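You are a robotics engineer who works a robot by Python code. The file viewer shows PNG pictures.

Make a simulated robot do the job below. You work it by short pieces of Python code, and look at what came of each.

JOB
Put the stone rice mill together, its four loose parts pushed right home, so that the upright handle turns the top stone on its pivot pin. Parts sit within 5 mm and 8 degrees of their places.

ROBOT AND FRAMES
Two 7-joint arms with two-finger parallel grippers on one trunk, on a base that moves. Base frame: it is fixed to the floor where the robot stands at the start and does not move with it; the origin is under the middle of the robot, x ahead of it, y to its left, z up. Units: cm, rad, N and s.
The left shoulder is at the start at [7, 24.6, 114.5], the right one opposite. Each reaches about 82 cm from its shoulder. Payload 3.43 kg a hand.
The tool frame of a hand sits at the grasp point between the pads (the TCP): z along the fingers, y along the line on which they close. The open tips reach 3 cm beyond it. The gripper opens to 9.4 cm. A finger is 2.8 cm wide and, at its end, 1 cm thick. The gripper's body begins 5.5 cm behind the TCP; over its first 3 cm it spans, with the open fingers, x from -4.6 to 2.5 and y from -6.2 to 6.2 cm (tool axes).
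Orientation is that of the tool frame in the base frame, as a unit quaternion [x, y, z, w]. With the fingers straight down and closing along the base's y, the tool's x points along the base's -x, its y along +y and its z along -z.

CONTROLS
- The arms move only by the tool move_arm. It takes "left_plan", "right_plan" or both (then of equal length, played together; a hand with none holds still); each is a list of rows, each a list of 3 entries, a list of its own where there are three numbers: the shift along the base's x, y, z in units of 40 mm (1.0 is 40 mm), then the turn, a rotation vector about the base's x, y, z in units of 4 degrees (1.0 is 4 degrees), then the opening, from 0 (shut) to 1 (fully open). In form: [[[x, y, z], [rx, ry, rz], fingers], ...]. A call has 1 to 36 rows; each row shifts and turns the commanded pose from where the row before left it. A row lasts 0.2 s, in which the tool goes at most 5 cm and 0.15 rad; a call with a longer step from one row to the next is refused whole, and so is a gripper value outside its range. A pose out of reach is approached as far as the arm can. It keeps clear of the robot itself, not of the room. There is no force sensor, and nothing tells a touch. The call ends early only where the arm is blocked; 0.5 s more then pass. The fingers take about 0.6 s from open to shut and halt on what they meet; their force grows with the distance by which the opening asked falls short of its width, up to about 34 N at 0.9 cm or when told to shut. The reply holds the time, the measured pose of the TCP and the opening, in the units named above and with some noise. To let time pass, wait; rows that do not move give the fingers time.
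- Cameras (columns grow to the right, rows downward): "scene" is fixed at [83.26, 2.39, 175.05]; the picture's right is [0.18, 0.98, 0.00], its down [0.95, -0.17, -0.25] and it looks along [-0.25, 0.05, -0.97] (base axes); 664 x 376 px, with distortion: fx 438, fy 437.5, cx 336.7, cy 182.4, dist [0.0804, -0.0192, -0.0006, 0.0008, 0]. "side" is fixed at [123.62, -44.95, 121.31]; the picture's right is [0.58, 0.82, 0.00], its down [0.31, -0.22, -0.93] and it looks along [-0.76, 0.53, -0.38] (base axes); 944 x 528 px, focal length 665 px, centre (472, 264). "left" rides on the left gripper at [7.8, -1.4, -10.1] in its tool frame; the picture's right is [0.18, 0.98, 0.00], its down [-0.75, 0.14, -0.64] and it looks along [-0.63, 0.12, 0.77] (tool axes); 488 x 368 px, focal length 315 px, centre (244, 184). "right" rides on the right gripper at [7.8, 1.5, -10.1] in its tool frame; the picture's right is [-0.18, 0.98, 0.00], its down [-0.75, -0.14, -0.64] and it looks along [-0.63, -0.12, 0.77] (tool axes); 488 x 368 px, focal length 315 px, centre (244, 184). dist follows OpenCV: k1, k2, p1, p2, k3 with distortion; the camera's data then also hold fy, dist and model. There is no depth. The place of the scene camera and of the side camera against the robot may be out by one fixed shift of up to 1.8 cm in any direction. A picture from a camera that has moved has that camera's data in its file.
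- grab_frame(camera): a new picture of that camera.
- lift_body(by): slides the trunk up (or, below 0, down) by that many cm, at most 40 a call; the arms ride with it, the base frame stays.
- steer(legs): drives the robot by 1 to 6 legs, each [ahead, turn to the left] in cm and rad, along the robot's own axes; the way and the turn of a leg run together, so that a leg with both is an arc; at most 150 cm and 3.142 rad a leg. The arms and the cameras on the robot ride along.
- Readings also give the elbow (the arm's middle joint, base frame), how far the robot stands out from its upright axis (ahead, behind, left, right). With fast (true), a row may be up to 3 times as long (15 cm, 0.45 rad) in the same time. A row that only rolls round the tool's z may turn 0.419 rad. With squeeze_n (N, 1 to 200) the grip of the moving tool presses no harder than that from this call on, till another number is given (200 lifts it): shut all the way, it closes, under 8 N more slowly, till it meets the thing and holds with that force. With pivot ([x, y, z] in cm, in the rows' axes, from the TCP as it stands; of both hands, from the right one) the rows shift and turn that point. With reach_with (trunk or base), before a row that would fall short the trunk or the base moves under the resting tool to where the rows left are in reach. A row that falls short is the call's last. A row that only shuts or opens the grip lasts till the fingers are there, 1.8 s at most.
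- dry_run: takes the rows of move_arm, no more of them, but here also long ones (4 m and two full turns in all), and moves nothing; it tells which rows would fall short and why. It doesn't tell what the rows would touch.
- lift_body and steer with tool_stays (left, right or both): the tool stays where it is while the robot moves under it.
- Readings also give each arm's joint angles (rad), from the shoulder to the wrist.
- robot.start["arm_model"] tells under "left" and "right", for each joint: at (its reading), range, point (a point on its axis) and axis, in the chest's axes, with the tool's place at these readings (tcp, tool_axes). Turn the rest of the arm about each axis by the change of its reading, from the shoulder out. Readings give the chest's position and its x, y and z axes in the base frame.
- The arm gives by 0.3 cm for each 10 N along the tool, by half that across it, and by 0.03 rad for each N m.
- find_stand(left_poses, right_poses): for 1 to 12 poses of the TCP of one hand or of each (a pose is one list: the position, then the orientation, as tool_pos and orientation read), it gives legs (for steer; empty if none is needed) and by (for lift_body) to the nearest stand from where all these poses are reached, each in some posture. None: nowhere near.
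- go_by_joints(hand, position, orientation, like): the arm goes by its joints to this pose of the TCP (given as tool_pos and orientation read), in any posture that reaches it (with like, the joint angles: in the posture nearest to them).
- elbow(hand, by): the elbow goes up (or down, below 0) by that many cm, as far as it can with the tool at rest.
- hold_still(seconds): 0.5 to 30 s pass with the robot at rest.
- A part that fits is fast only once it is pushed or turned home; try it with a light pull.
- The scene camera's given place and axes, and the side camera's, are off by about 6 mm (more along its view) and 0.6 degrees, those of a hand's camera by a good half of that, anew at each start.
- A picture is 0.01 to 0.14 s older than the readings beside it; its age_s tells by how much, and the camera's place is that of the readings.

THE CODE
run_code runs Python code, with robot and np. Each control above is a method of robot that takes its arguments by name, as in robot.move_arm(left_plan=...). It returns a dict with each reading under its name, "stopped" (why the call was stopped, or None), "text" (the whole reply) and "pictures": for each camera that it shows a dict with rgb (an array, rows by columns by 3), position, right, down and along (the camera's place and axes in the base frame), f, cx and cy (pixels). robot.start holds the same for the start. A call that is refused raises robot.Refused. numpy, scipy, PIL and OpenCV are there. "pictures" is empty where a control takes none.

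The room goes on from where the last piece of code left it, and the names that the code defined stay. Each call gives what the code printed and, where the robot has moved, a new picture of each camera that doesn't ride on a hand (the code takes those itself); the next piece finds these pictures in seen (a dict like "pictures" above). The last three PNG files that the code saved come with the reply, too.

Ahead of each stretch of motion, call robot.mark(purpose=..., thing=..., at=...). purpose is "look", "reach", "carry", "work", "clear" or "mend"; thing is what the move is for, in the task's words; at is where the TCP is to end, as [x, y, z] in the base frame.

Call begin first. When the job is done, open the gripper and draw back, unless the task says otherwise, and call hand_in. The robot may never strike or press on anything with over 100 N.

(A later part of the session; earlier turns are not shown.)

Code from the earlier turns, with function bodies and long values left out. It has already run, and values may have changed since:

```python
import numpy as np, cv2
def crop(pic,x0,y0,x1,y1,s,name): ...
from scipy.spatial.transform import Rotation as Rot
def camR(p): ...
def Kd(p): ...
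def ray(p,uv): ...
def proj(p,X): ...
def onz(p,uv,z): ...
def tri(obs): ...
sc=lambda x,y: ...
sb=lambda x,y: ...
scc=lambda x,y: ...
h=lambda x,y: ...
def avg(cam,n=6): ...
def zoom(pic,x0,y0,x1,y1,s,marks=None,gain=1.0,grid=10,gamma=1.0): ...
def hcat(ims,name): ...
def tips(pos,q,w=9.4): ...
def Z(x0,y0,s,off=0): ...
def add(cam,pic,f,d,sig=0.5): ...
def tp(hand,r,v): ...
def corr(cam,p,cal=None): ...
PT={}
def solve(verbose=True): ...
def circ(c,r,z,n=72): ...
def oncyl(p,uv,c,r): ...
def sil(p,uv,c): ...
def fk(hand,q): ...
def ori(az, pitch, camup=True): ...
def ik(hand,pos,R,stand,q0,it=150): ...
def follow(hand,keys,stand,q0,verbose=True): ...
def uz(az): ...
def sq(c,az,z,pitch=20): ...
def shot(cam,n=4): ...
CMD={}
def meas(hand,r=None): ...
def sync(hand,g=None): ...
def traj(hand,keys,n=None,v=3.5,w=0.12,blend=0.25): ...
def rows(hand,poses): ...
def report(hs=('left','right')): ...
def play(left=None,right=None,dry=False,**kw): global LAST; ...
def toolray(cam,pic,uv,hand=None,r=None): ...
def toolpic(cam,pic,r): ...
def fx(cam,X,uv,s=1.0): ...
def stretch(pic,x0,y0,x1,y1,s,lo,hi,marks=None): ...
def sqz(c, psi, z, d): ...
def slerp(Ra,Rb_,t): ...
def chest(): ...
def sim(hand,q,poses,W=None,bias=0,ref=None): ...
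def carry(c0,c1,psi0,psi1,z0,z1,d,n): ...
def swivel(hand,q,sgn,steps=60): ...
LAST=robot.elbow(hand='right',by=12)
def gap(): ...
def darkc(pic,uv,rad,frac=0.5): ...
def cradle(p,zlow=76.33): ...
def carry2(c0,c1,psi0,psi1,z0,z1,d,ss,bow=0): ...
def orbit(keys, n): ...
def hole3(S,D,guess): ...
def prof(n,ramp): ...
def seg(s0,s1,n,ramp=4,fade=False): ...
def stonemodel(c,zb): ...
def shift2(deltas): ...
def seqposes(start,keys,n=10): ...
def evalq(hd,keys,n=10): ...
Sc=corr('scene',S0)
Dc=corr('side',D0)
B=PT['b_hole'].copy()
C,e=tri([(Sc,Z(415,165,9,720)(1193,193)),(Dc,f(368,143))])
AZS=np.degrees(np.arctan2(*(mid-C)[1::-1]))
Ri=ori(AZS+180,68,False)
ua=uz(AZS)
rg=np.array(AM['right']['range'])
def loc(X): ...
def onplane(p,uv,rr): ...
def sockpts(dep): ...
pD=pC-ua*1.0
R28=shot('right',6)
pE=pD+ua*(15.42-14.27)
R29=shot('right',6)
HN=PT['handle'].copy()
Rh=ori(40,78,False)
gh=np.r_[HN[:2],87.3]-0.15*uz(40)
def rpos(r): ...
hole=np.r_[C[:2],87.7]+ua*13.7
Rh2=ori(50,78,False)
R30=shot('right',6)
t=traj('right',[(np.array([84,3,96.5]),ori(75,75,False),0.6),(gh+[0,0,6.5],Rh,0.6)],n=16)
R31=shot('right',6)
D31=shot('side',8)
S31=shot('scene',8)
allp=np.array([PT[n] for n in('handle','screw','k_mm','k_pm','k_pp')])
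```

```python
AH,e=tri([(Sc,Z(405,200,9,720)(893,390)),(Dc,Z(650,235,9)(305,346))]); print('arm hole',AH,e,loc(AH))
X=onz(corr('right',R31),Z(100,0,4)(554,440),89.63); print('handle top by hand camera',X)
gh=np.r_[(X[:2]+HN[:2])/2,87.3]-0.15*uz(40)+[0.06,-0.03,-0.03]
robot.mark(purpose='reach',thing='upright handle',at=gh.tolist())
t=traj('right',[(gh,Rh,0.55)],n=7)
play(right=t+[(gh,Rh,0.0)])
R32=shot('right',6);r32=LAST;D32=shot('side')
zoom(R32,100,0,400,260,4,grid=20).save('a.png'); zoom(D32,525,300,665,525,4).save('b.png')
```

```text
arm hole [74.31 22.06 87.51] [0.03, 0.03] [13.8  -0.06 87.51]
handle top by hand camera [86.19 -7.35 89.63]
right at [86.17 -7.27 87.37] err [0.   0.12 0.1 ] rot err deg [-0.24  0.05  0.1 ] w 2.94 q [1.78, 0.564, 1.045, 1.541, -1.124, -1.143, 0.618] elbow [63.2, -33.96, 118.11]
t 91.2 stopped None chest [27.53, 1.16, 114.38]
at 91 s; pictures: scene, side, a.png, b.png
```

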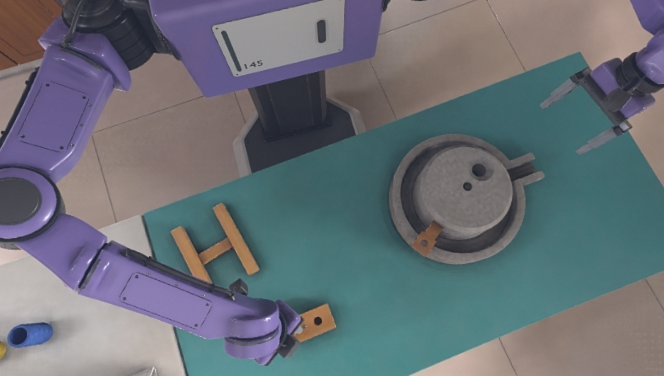

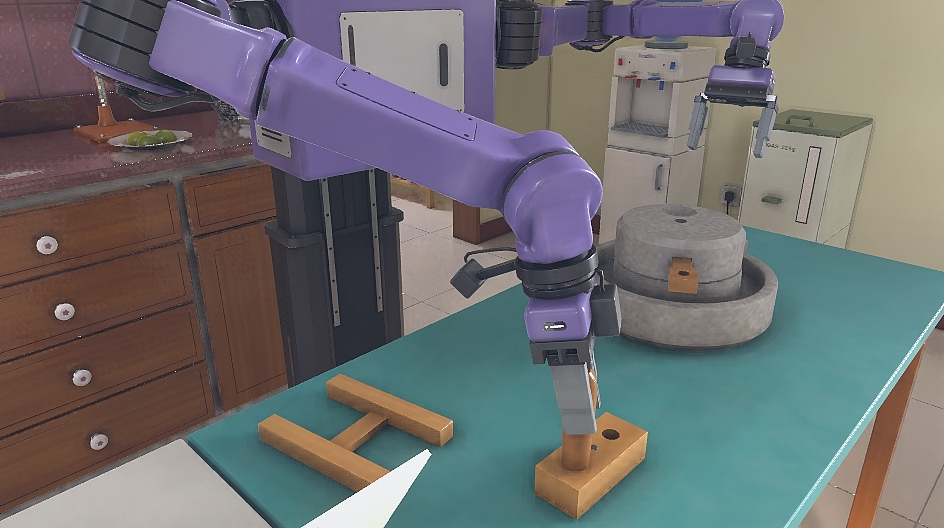

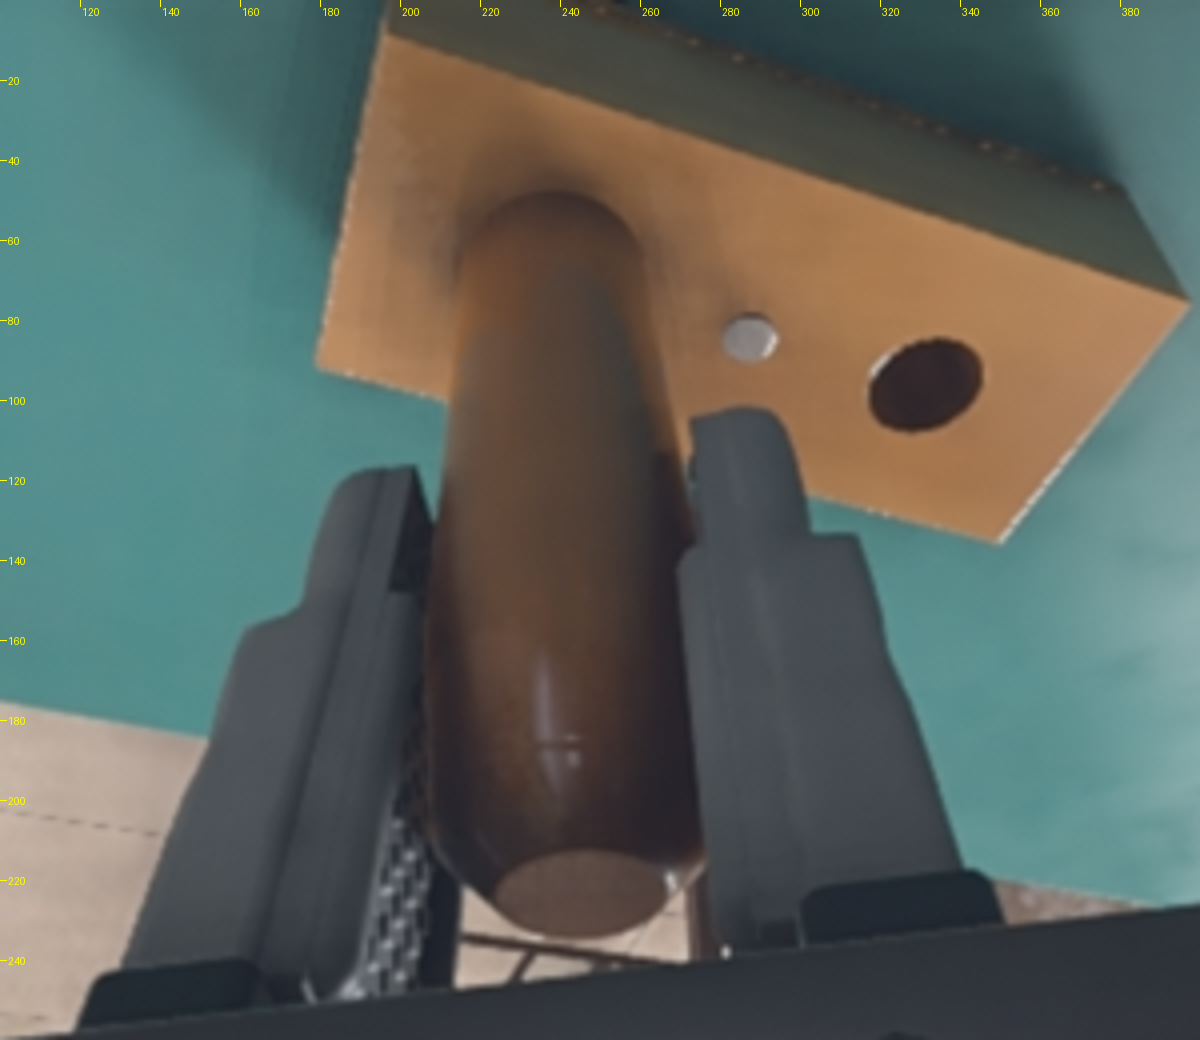

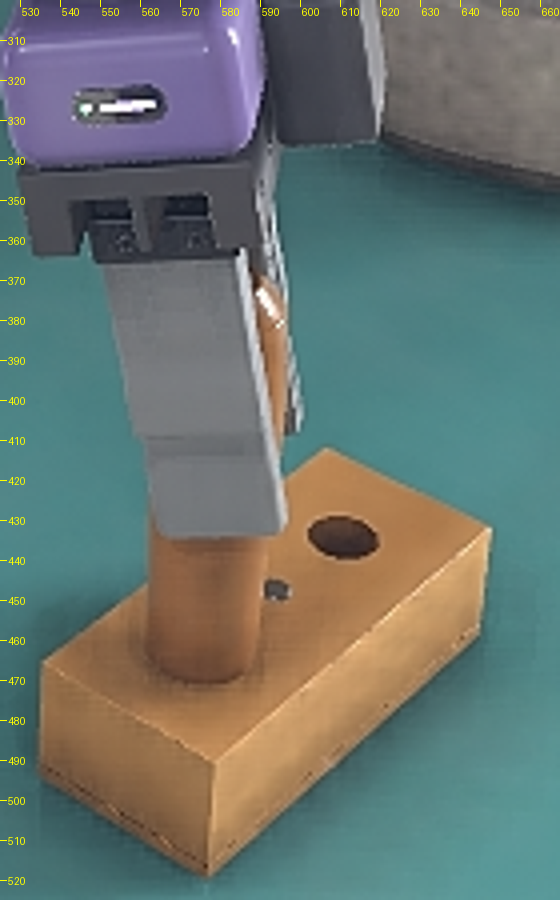

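```python
Rh2=ori(42,78,False)
ph=np.r_[AH[:2],99.6]-0.12*uz(42)+[0.03,-0.05,0]
robot.mark(purpose='carry',thing='upright handle',at=[ph[0],ph[1],95.4])
t=traj('right',[(gh+[0,0,5.5],Rh,0),(gh+[-3.5,9,13],Rh,0),(ph+[1.2,-3,1.2],Rh2,0),(ph,Rh2,0)],v=3.2)
Q=sim('right',LAST['right_joint angles'],t); print('margin',np.minimum(Q-rg[:,0],rg[:,1]-Q).min(),len(t))
play(right=t)
R33=shot('right',6);r33=LAST;D33=shot('side',8);S33=shot('scene',6)
hcat([zoom(D33,655,205,725,295,9),zoom(R33,195,0,285,130,6,proj(corr('right',R33),circ(AH,.7,AH[2],16)))],'a.png')
```

```text
margin 0.21027342756798512 16
right at [74.06 22.07 99.61] err [-0.19  0.14  0.01] rot err deg [ 0.02  0.21 -0.26] w 2.96 q [1.977, -0.194, 1.213, 1.216, -0.768, -1.377, 1.058] elbow [61.78, -12.39, 124.86]
t 94.9 stopped None chest [27.57, 1.29, 114.72]
at 95 s; pictures: scene, side, a.png
```

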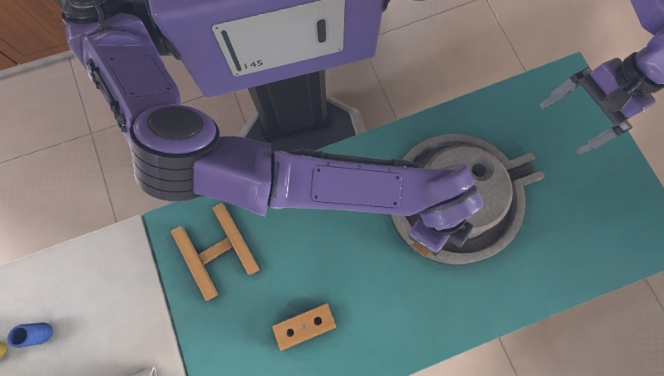

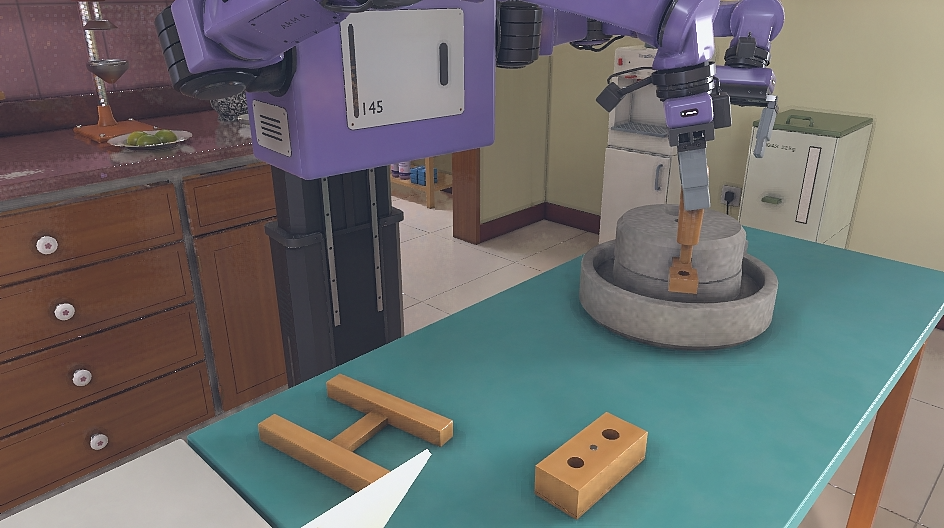

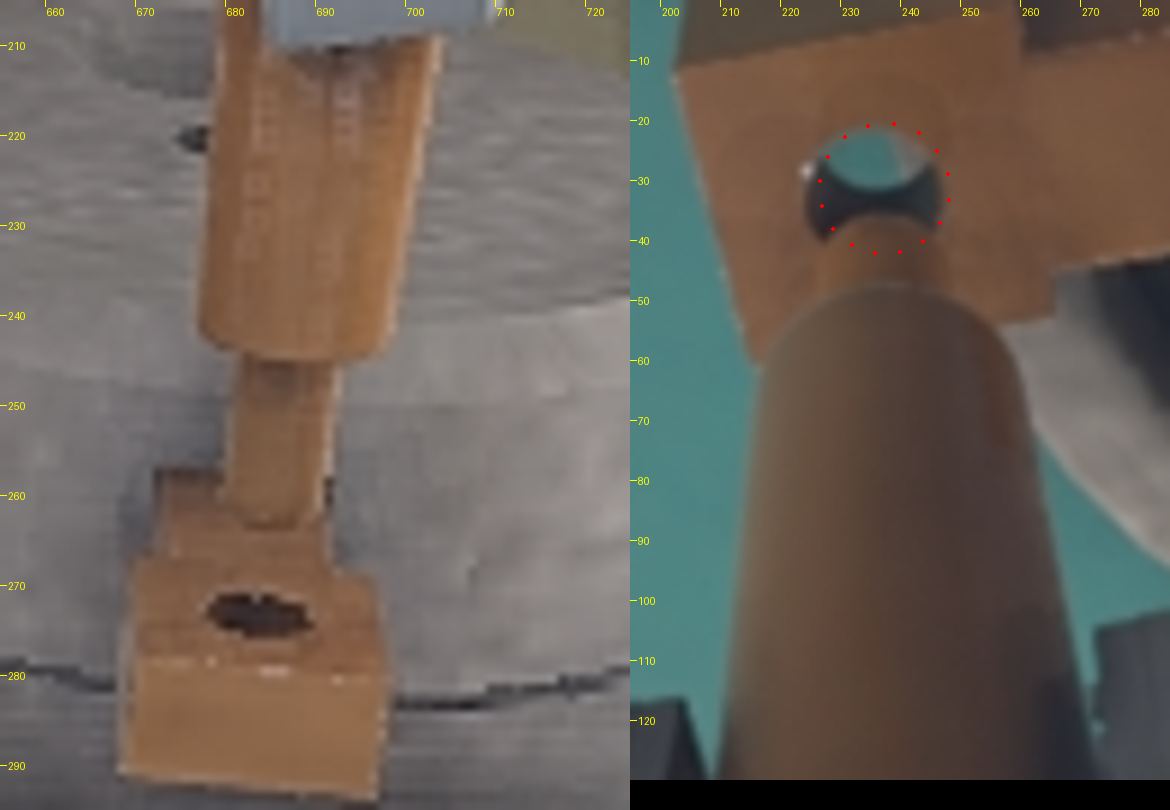

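```python
Rc=corr('right',R33)
f=Z(655,205,9); fh=Z(195,0,6,630)
print('side hole',sil(Dc,f(206,612),AH),sil(Dc,f(314,619),AH))
for a_,b_ in[((233,370),(342,375)),((223,490),(330,495)),((198,325),(393,335)),((216,60),(441,50))]: print('side',sil(Dc,f(*a_),AH),sil(Dc,f(*b_),AH))
print('peg bottom',sil(Dc,f(272,528),AH))
print('hand hole',sil(Rc,fh(805,200),AH),sil(Rc,fh(945,190),AH))
for a_,b_ in[((816,275),(949,270)),((762,390),(1022,380)),((722,750),(1090,700))]: print('hand',sil(Rc,fh(*a_),AH),sil(Rc,fh(*b_),AH))
for pic,uv in((Dc,f(260,615)),(Rc,fh(875,195))):
    o,v=ray(pic,uv); n=np.array([-v[1],v[0]]);print('n',n/np.linalg.norm(n))
stretch(R33,215,15,260,60,20,40,110).save('a.png')
```

```text
side hole (np.float64(-0.7), np.float64(87.48)) (np.float64(0.76), np.float64(87.57))
side (np.float64(-0.74), np.float64(91.14)) (np.float64(0.7), np.float64(91.24))
side (np.float64(-0.67), np.float64(89.35)) (np.float64(0.75), np.float64(89.45))
side (np.float64(-1.27), np.float64(91.75)) (np.float64(1.29), np.float64(91.91))
side (np.float64(-1.46), np.float64(95.59)) (np.float64(1.41), np.float64(96.02))
peg bottom (np.float64(0.04), np.float64(88.86))
hand hole (np.float64(0.85), np.float64(87.8)) (np.float64(-0.65), np.float64(87.65))
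hand (np.float64(0.73), np.float64(89.34)) (np.float64(-0.62), np.float64(89.32))
hand (np.float64(1.24), np.float64(91.59)) (np.float64(-1.22), np.float64(91.6))
hand (np.float64(1.45), np.float64(96.7)) (np.float64(-1.45), np.float64(96.3))
n [-0.81 -0.59]
n [-0.54  0.84]
at 95 s; pictures: a.png
```

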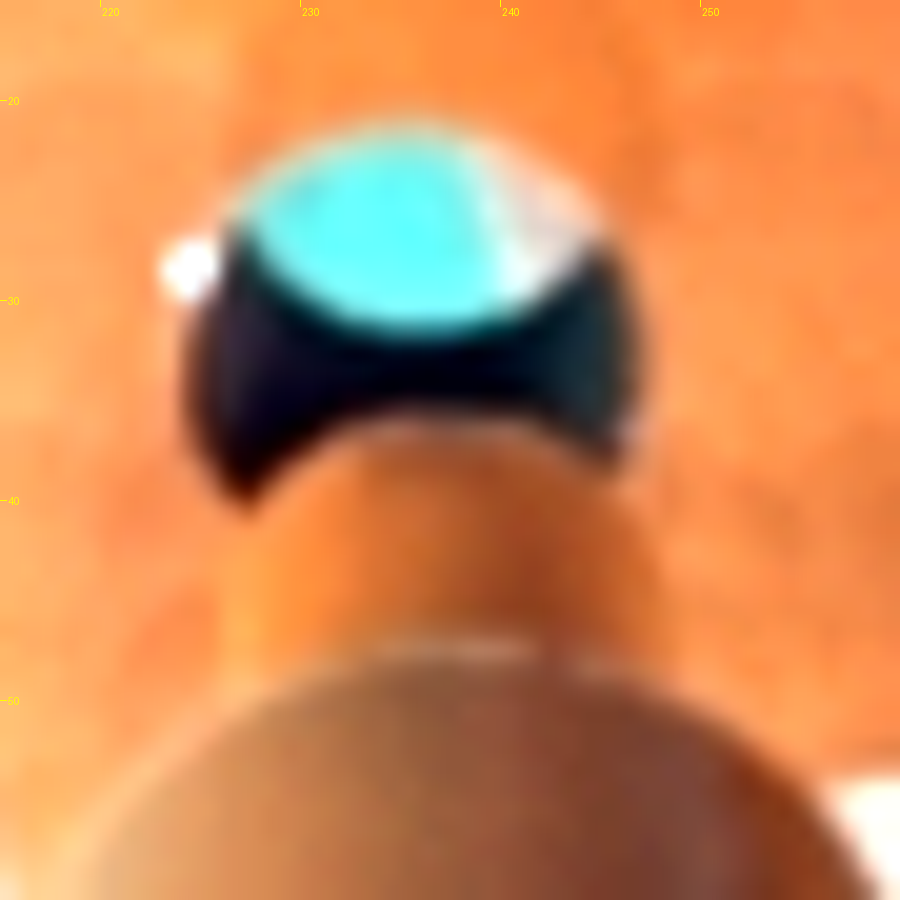

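```python
p1=ph+[0.03,-0.05,-2.2]
robot.mark(purpose='work',thing='upright handle',at=[p1[0],p1[1],95.4])
play(right=traj('right',[(p1,Rh2,0)],n=6))
R34=shot('right',4);D34=shot('side',6)
hcat([zoom(D34,655,215,725,305,9),zoom(R34,195,0,285,130,6)],'a.png')
```

```text
right at [74.26 21.97 97.55] err [-0.02  0.09  0.15] rot err deg [ 0.08 -0.01 -0.06] w 2.95 q [1.944, -0.195, 1.196, 1.225, -0.812, -1.344, 1.059] elbow [62.1, -12.31, 123.74]
t 96.3 stopped None chest [27.65, 1.15, 114.41]
at 96 s; pictures: scene, side, a.png
```

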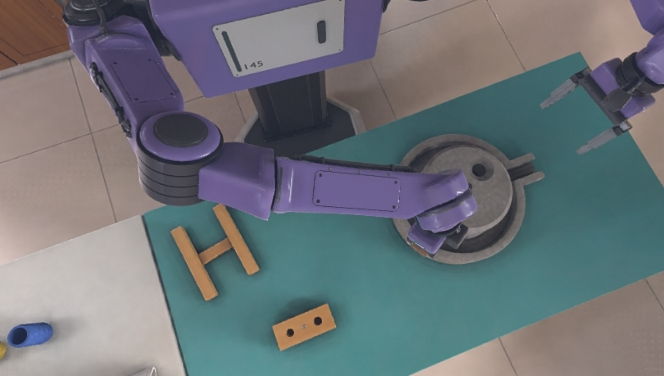

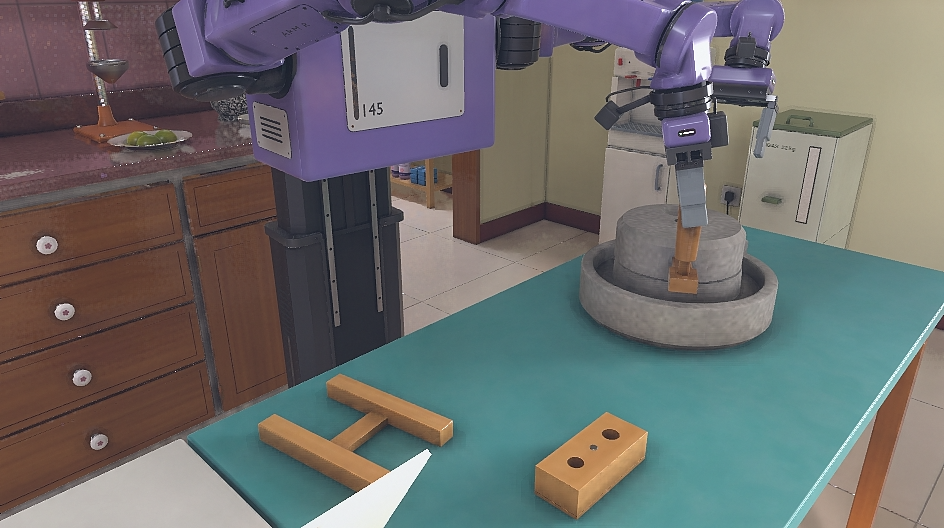

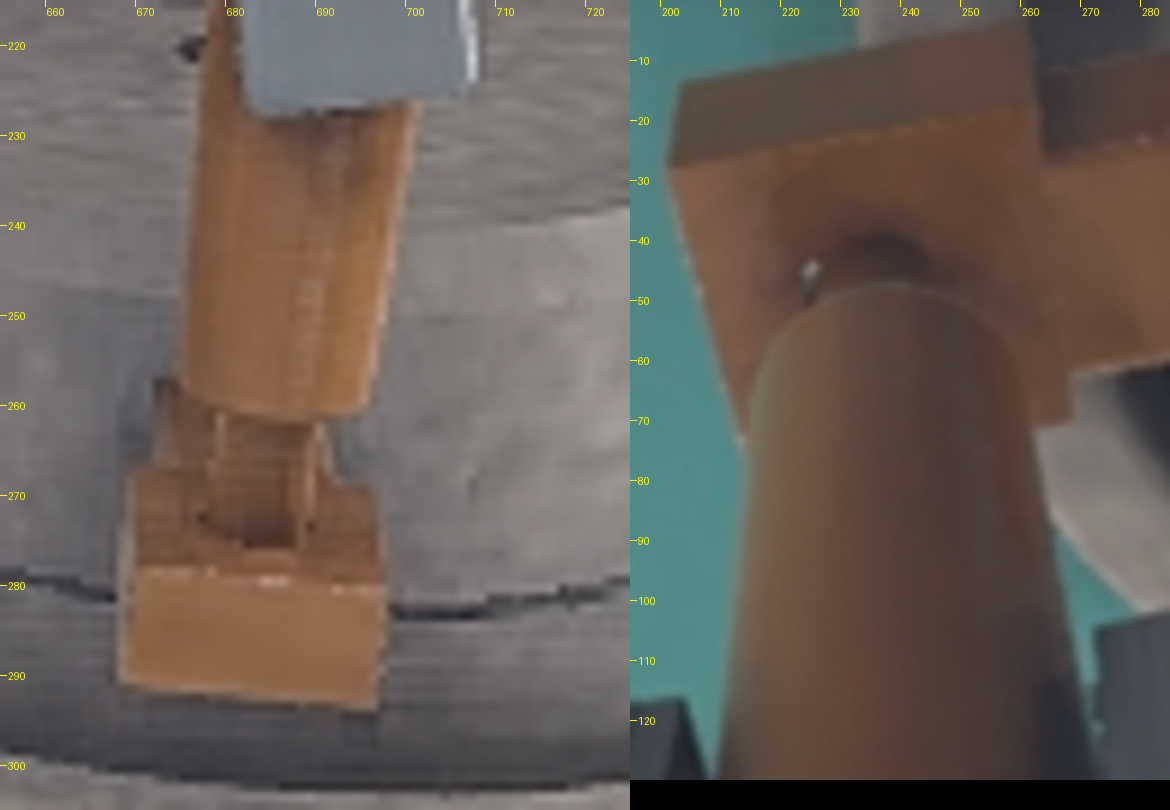

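```python
p2=p1.copy(); p2[2]=94.75
robot.mark(purpose='work',thing='upright handle',at=p2.tolist())
play(right=traj('right',[(p2,Rh2,0)],n=7))
R35=shot('right',4);D35=shot('side',6)
hcat([zoom(D35,655,215,725,305,9),zoom(R35,185,0,295,135,6)],'a.png')
```

```text
right at [74.18 21.83 95.49] err [-0.1  -0.05  0.74] rot err deg [ 0.18 -0.22 -0.28] w 2.95 q [1.92, -0.204, 1.161, 1.234, -0.846, -1.288, 1.054] elbow [62.36, -11.88, 122.8]
t 97.9 stopped None chest [27.48, 1.17, 114.34]
at 98 s; pictures: scene, side, a.png
```

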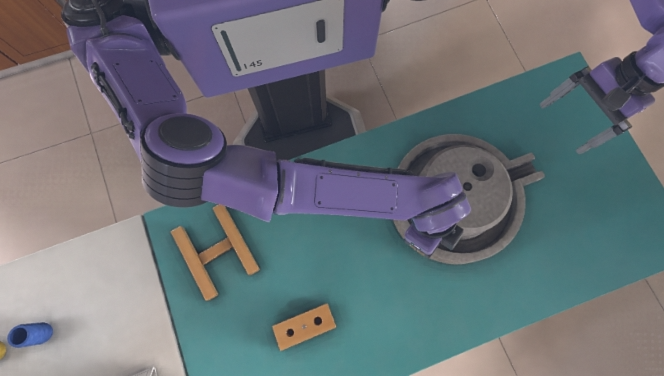

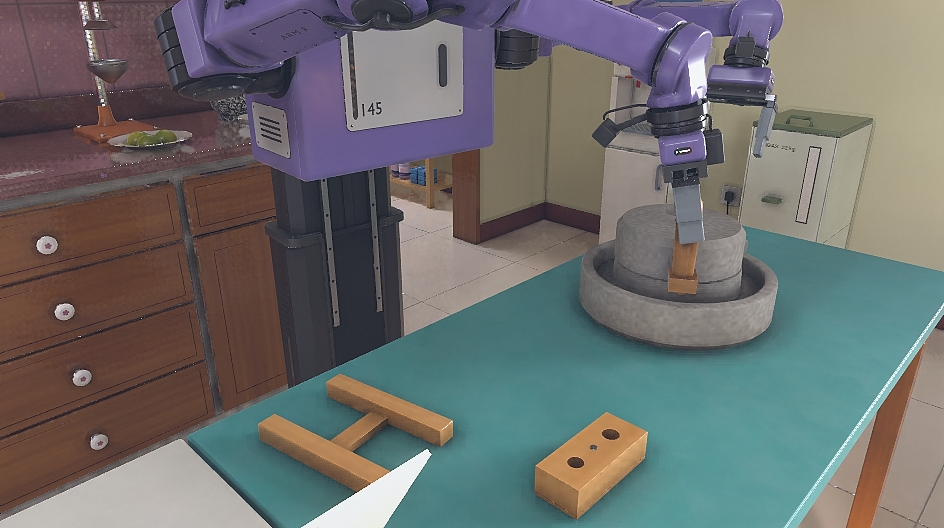

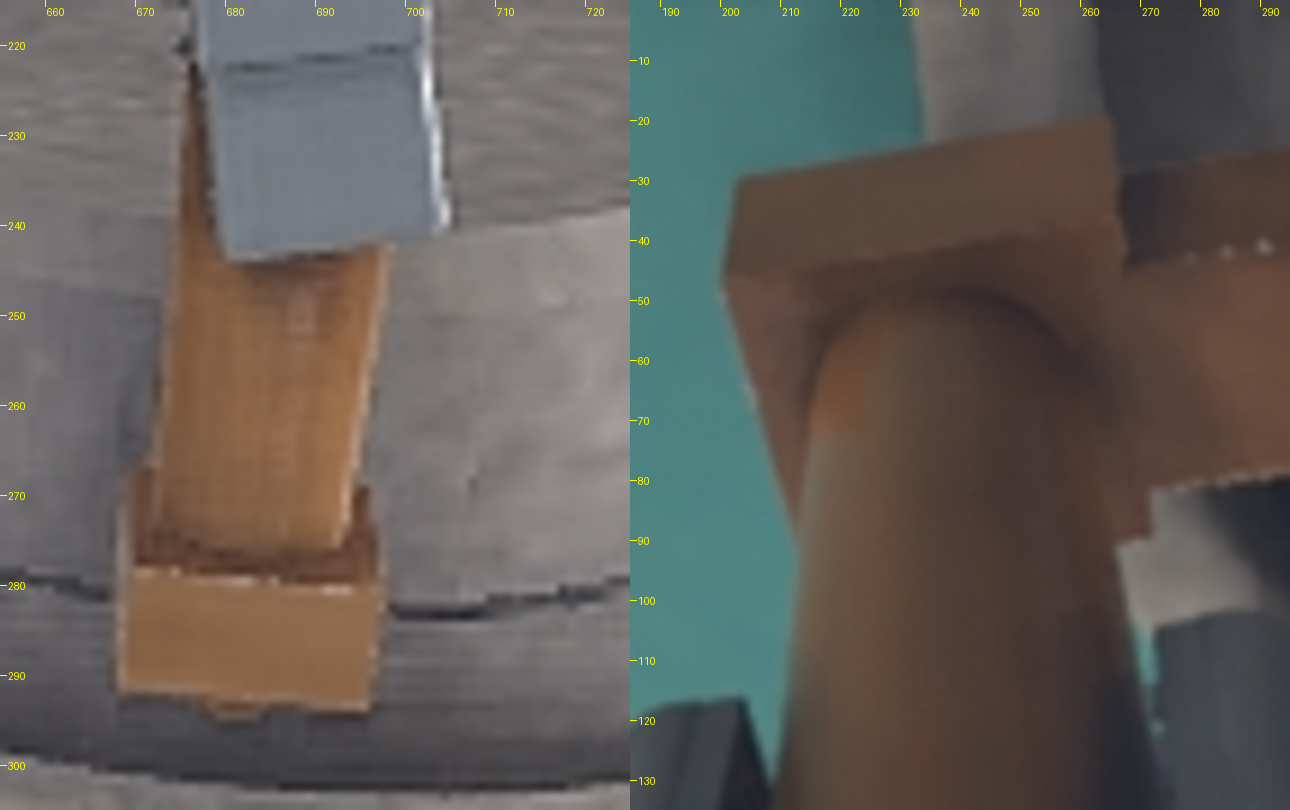

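```python
ctr=(B+C)/2; ctr[2]=0
base=p2.copy(); base[2]=95.15; base=base-ua*0.04
t=[]
ang=np.radians(-25)*prof(10,3)
for a_ in ang:
    Rz=Rot.from_euler('z',a_); t.append((ctr+Rz.apply(base-ctr),Rz*Rh2,0.0))
Q=sim('right',LAST['right_joint angles'],t); print('margin',np.minimum(Q-rg[:,0],rg[:,1]-Q).min(),Q[-1])
if np.minimum(Q-rg[:,0],rg[:,1]-Q).min()>0.1:
    robot.mark(purpose='work',thing='upright handle',at=t[-1][0].tolist())
    play(right=t)
    R36=shot('right',4);D36=shot('side',6)
    hcat([zoom(D36,600,195,760,315,5),zoom(R36,150,0,350,150,3)],'a.png')
```

```text
margin 0.1923761105927559 [ 2.12 -0.21  1.07  1.5  -0.8  -1.19  1.63]
right at [69.42 19.34 95.46] err [0.46 0.26 0.31] rot err deg [-0.11 -0.33 -0.12] w 2.94 q [2.11, -0.204, 1.086, 1.491, -0.817, -1.218, 1.635] elbow [60.49, -12.27, 127.69]
t 100.4 stopped None chest [27.66, 1.26, 114.62]
at 100 s; pictures: scene, side, a.png
```

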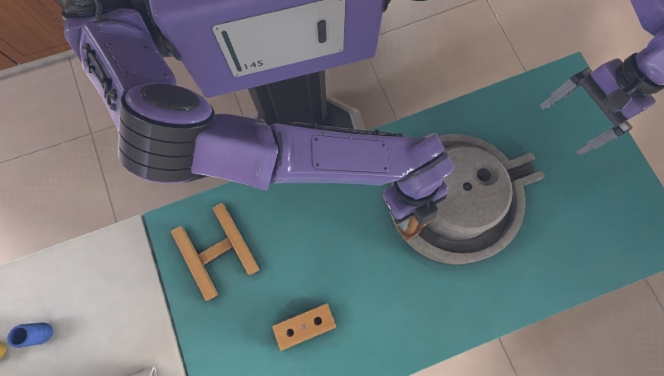

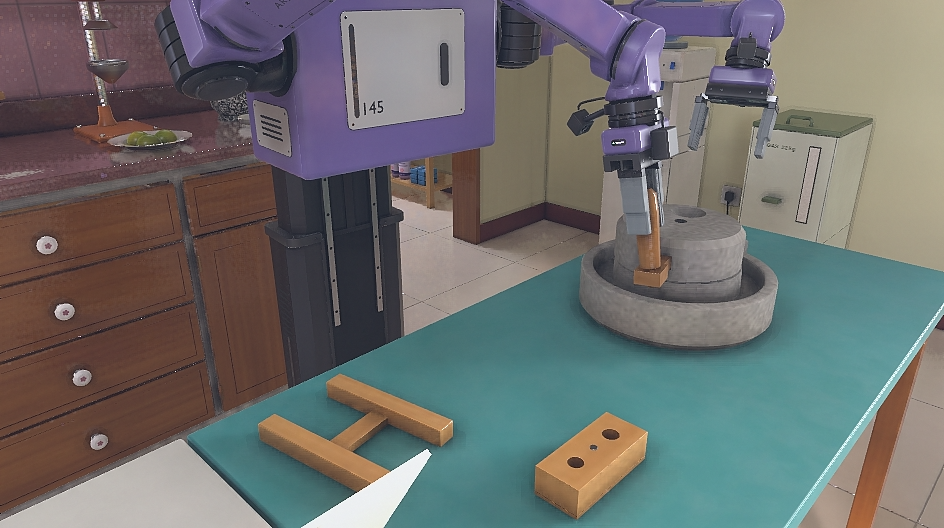

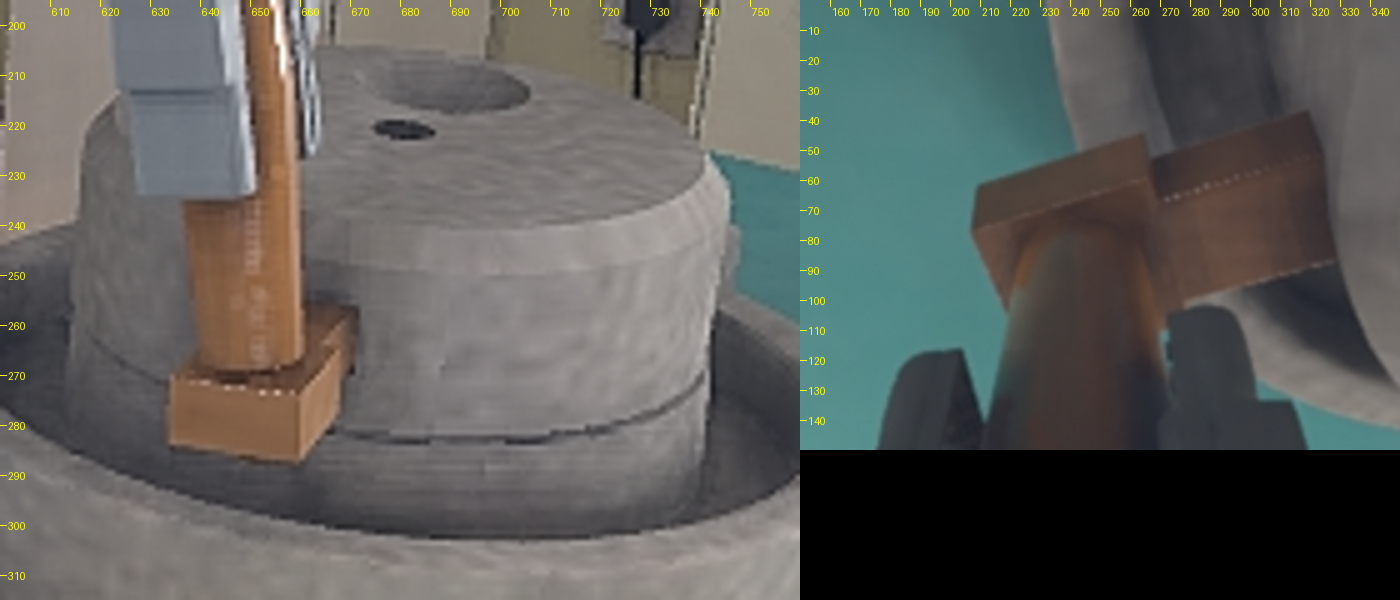

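```python
S36=shot('scene',6); D36=shot('side',8)
hcat([zoom(D36,620,180,690,295,8),zoom(S36,385,195,450,250,10)],'a.png'); zoom(R36,180,20,350,260,4).save('b.png')
feed0=darkc(S31,(478.5,170.5),10); feed1=darkc(S36,(484,175),10)
h0=darkc(S31,(467.5,186.4),7);h1=darkc(S36,(467,187),7)
a0=onz(Sc,feed0,88.8)-onz(Sc,h0,90);a1=onz(Sc,feed1,88.8)-onz(Sc,h1,90)
print('stone turned',np.degrees(np.arctan2(a1[1],a1[0])-np.arctan2(a0[1],a0[0])),'centre',onz(Sc,h0,90),onz(Sc,h1,90),B)
```

```text
stone turned -17.467365175703733 centre [65.18 32.36 90.  ] [65.2  32.34 90.  ] [65.29 32.47 84.03]
at 100 s; pictures: a.png, b.png
```

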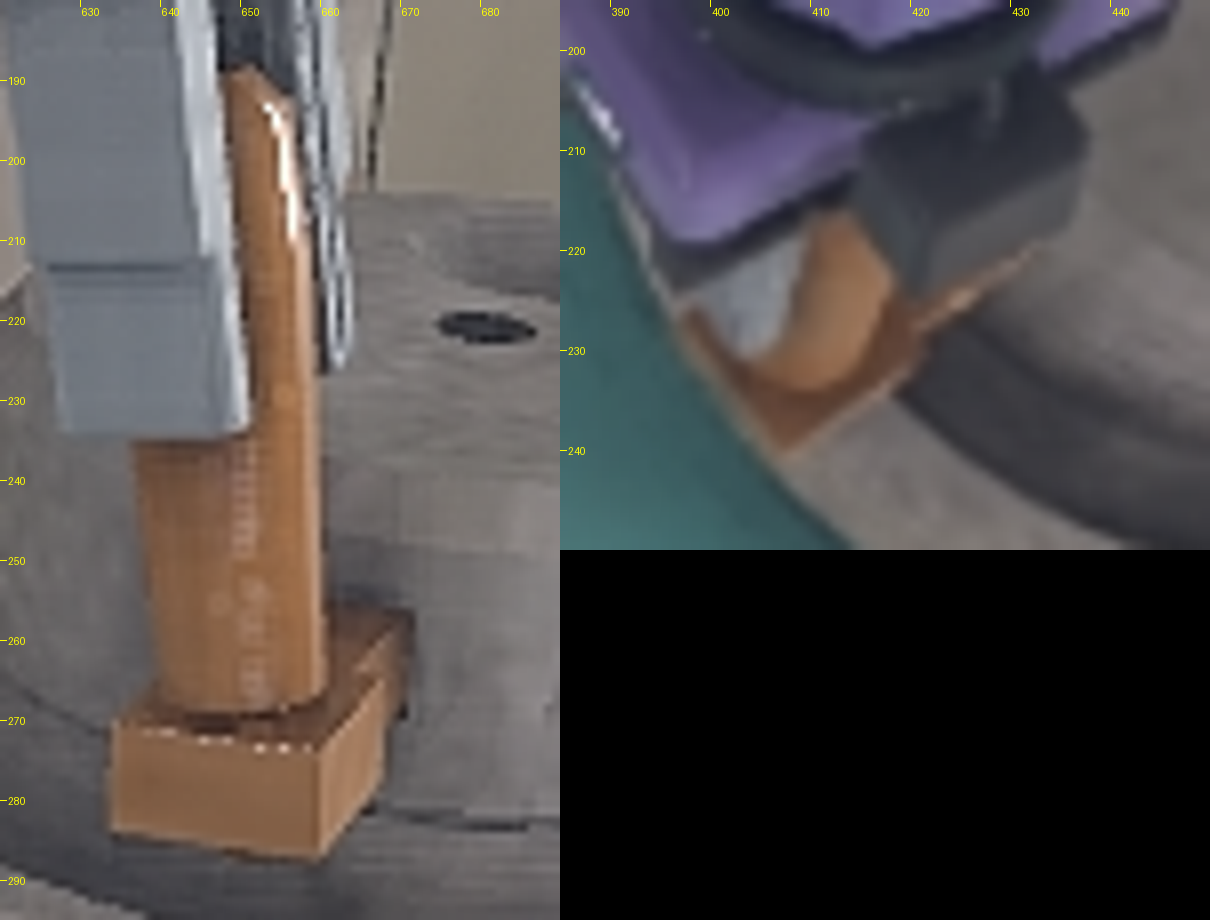

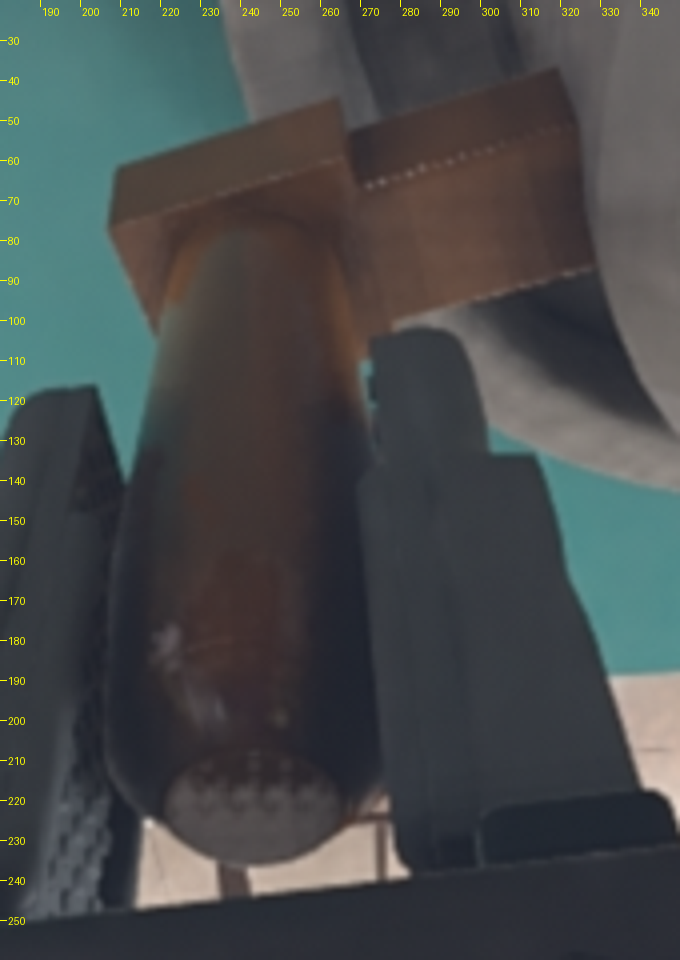

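```python
fd=Z(620,180,8); fs=Z(385,195,10,560); fh=Z(180,20,4); Rc=corr('right',R36)
c1,e1=tri([(Dc,fd(320,748)),(Sc,fs(790,463))]); c2,e2=tri([(Dc,fd(112,722)),(Rc,fh(107,229))]); print(c1,e1,c2,e2)
mid=(c1+c2)/2; d=mid-C; az=np.degrees(np.arctan2(d[1],d[0])); print('rear edge mid r',np.linalg.norm(d[:2]),'az',az,'turn',az-AZS)
fd0=Z(650,235,9); fs0=Z(405,200,9,720)
c3=tri([(Dc,fd0(433,403)),(Sc,fs0(906,510))])[0]; c4=tri([(Dc,fd0(170,385)),(Sc,fs0(777,405))])[0]; print('before',c3,c4,np.linalg.norm(((c3+c4)/2-C)[:2]))
print('shoulder-to-stone, hand camera now',np.linalg.norm(onz(Rc,fh(345,155),87.6)-onz(Rc,fh(578,125),87.6)))
p,_=meas('right'); print('tcp az',np.degrees(np.arctan2(*(p-C)[1::-1])),np.linalg.norm((p-C)[:2]))
```

```text
[73.29 18.88 87.93] [0.11, 0.11] [70.18 17.55 87.66] [0.07, 0.07]
rear edge mid r 15.628427288098445 az -65.16361255982456 turn -16.86439640058559
before [76.83 21.67 87.64] [74.14 19.49 87.5 ] 15.683332639900753
shoulder-to-stone, hand camera now 3.166040207651137
tcp az -71.98561632510985 13.728573292832653
at 100 s; pictures: none, as the robot has not moved
```

```python
def arcpose(deg,z,rin=0.0):
    Rz=Rot.from_euler('z',np.radians(deg)); b=base-ua*rin; b[2]=z
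    return (ctr+Rz.apply(b-ctr),Rz*Rh2,0.0)
t=[arcpose(d_,z_) for d_,z_ in[(-24.2,95.2),(-22.3,95.2),(-20,95.2),(-18.2,95.15),(-17.3,95.05),(-17.2,94.85),(-17.2,94.72)]]
robot.mark(purpose='work',thing='upright handle',at=t[-1][0].tolist())
play(right=t)
R37=shot('right',4);D37=shot('side',8)
hcat([zoom(D37,620,180,690,295,8),zoom(R37,180,20,350,260,4)],'a.png')
```

```text
right at [70.59 19.79 95.41] err [-0.15  0.08  0.69] rot err deg [-0.41  0.03  0.02] w 2.98 q [2.049, -0.197, 1.096, 1.424, -0.827, -1.236, 1.457] elbow [61.14, -12.52, 126.26]
t 102.1 stopped None chest [27.54, 1.08, 114.68]
at 102 s; pictures: scene, side, a.png
```

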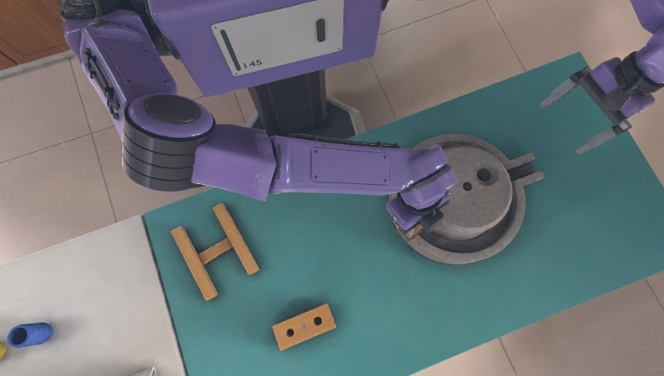

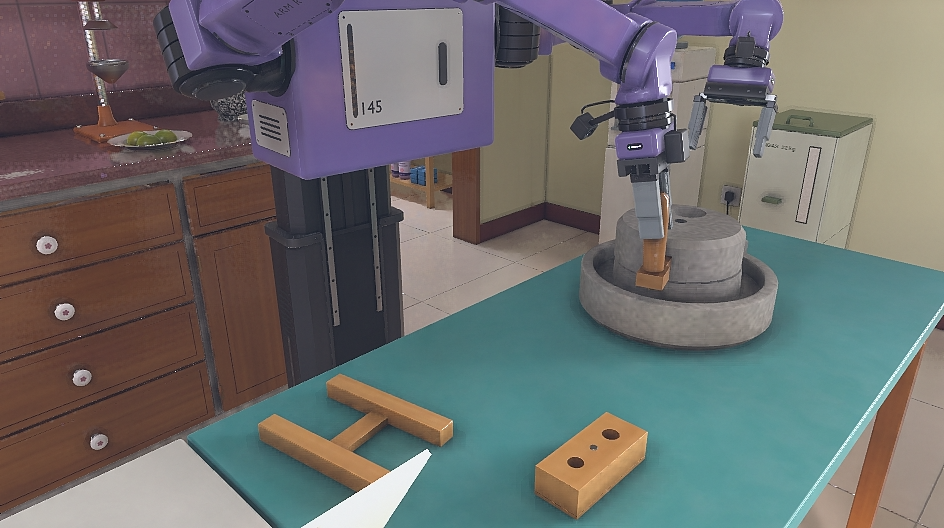

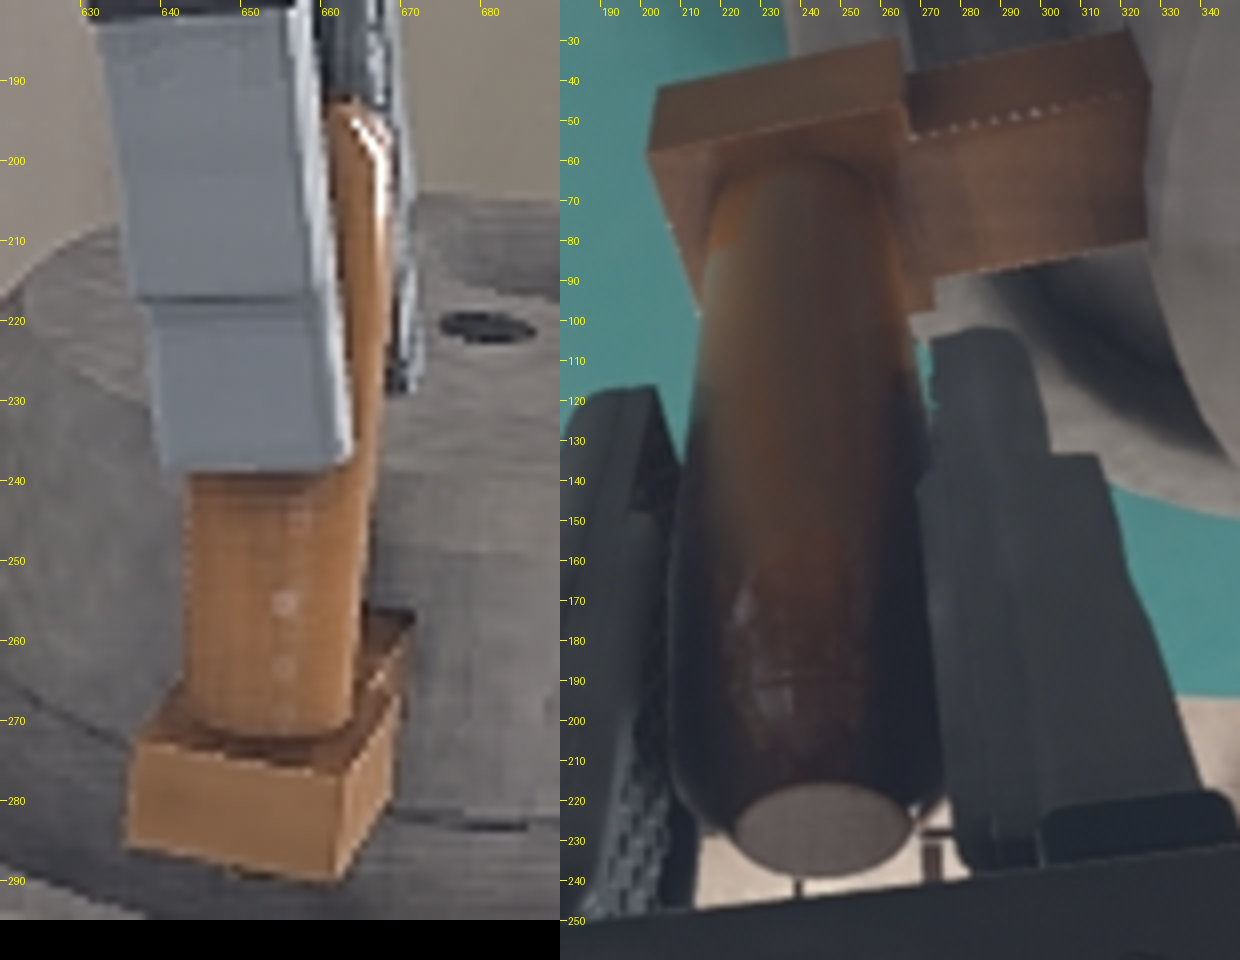

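```python
fd=Z(620,180,8); fh=Z(180,20,4,560); Rc=corr('right',R37)
c1=onz(Dc,fd(340,773),87.55); c2=onz(Dc,fd(135,743),87.55); print(c1,c2)
hc=(c1+c2)/2; hc=hc-(hc-C)/np.linalg.norm((hc-C)[:2])*[1.85,1.85,0]; print('head centre',hc)
for a_,b_ in[((188,480),(374,490)),((186,700),(353,715))]: print(sil(Dc,fd(*a_),hc),sil(Dc,fd(*b_),hc))
for a_,b_ in[((668,720),(945,700)),((708,230),(888,215))]: print('hand',sil(Rc,fh(*a_),hc),sil(Rc,fh(*b_),hc))
print(meas('right')[0])
```

```text
[73.49 19.01 87.55] [70.81 17.3  87.55]
head centre [71.33 19.82 87.55]
(np.float64(-1.61), np.float64(91.47)) (np.float64(1.23), np.float64(91.59))
(np.float64(-1.29), np.float64(87.72)) (np.float64(1.3), np.float64(87.76))
hand (np.float64(1.38), np.float64(96.24)) (np.float64(-1.37), np.float64(96.09))
hand (np.float64(1.22), np.float64(87.8)) (np.float64(-1.33), np.float64(87.58))
[70.59 19.79 95.41]
at 102 s; pictures: none, as the robot has not moved
```

```python
robot.mark(purpose='work',thing='upright handle',at=arcpose(-15.3,95.2)[0].tolist())
play(right=[arcpose(-16.3,94.8),arcpose(-15.4,94.9),arcpose(-15.3,95.15)])
pe,Re,_=CMD['right']
robot.mark(purpose='clear',thing='upright handle',at=[66,-2,105])
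CMDsave=CMD['right']; CMD['right']=[pe,Re,0.7]
t=traj('right',[(pe+[0,0,7.5],Re,0.8),(np.array([66,-2,105.]),ori(15,82,False),1.0)],n=11)
CMD['right']=CMDsave
Q=sim('right',LAST['right_joint angles'],t); print('margin',np.minimum(Q-rg[:,0],rg[:,1]-Q).min())
play(right=[(pe,Re,0.7)]+t,squeeze_n=200)
D38=shot('side',8);S38=shot('scene',8)
zoom(D38,570,170,790,360,6,grid=20).save('a.png'); zoom(S38,380,120,555,275,6,grid=20).save('b.png')
```

```text
right at [70.96 19.88 95.3 ] err [-0.2  -0.02  0.15] rot err deg [-0.55  0.31 -0.12] w 2.98 q [2.028, -0.19, 1.114, 1.408, -0.834, -1.255, 1.421] elbow [61.51, -12.86, 125.86]
t 103.0 stopped None chest [27.51, 1.27, 114.51]
margin 0.22398650548770016
right at [ 65.86  -1.88 105.22] err [-0.14  0.12  0.22] rot err deg [-0.13  0.   -0.03] w 9.19 q [2.44, 0.539, 1.073, 2.162, -0.674, -1.388, 1.585] elbow [55.65, -33.62, 133.53]
t 106.1 stopped None chest [27.53, 1.31, 114.51]
at 106 s; pictures: scene, side, a.png, b.png
```

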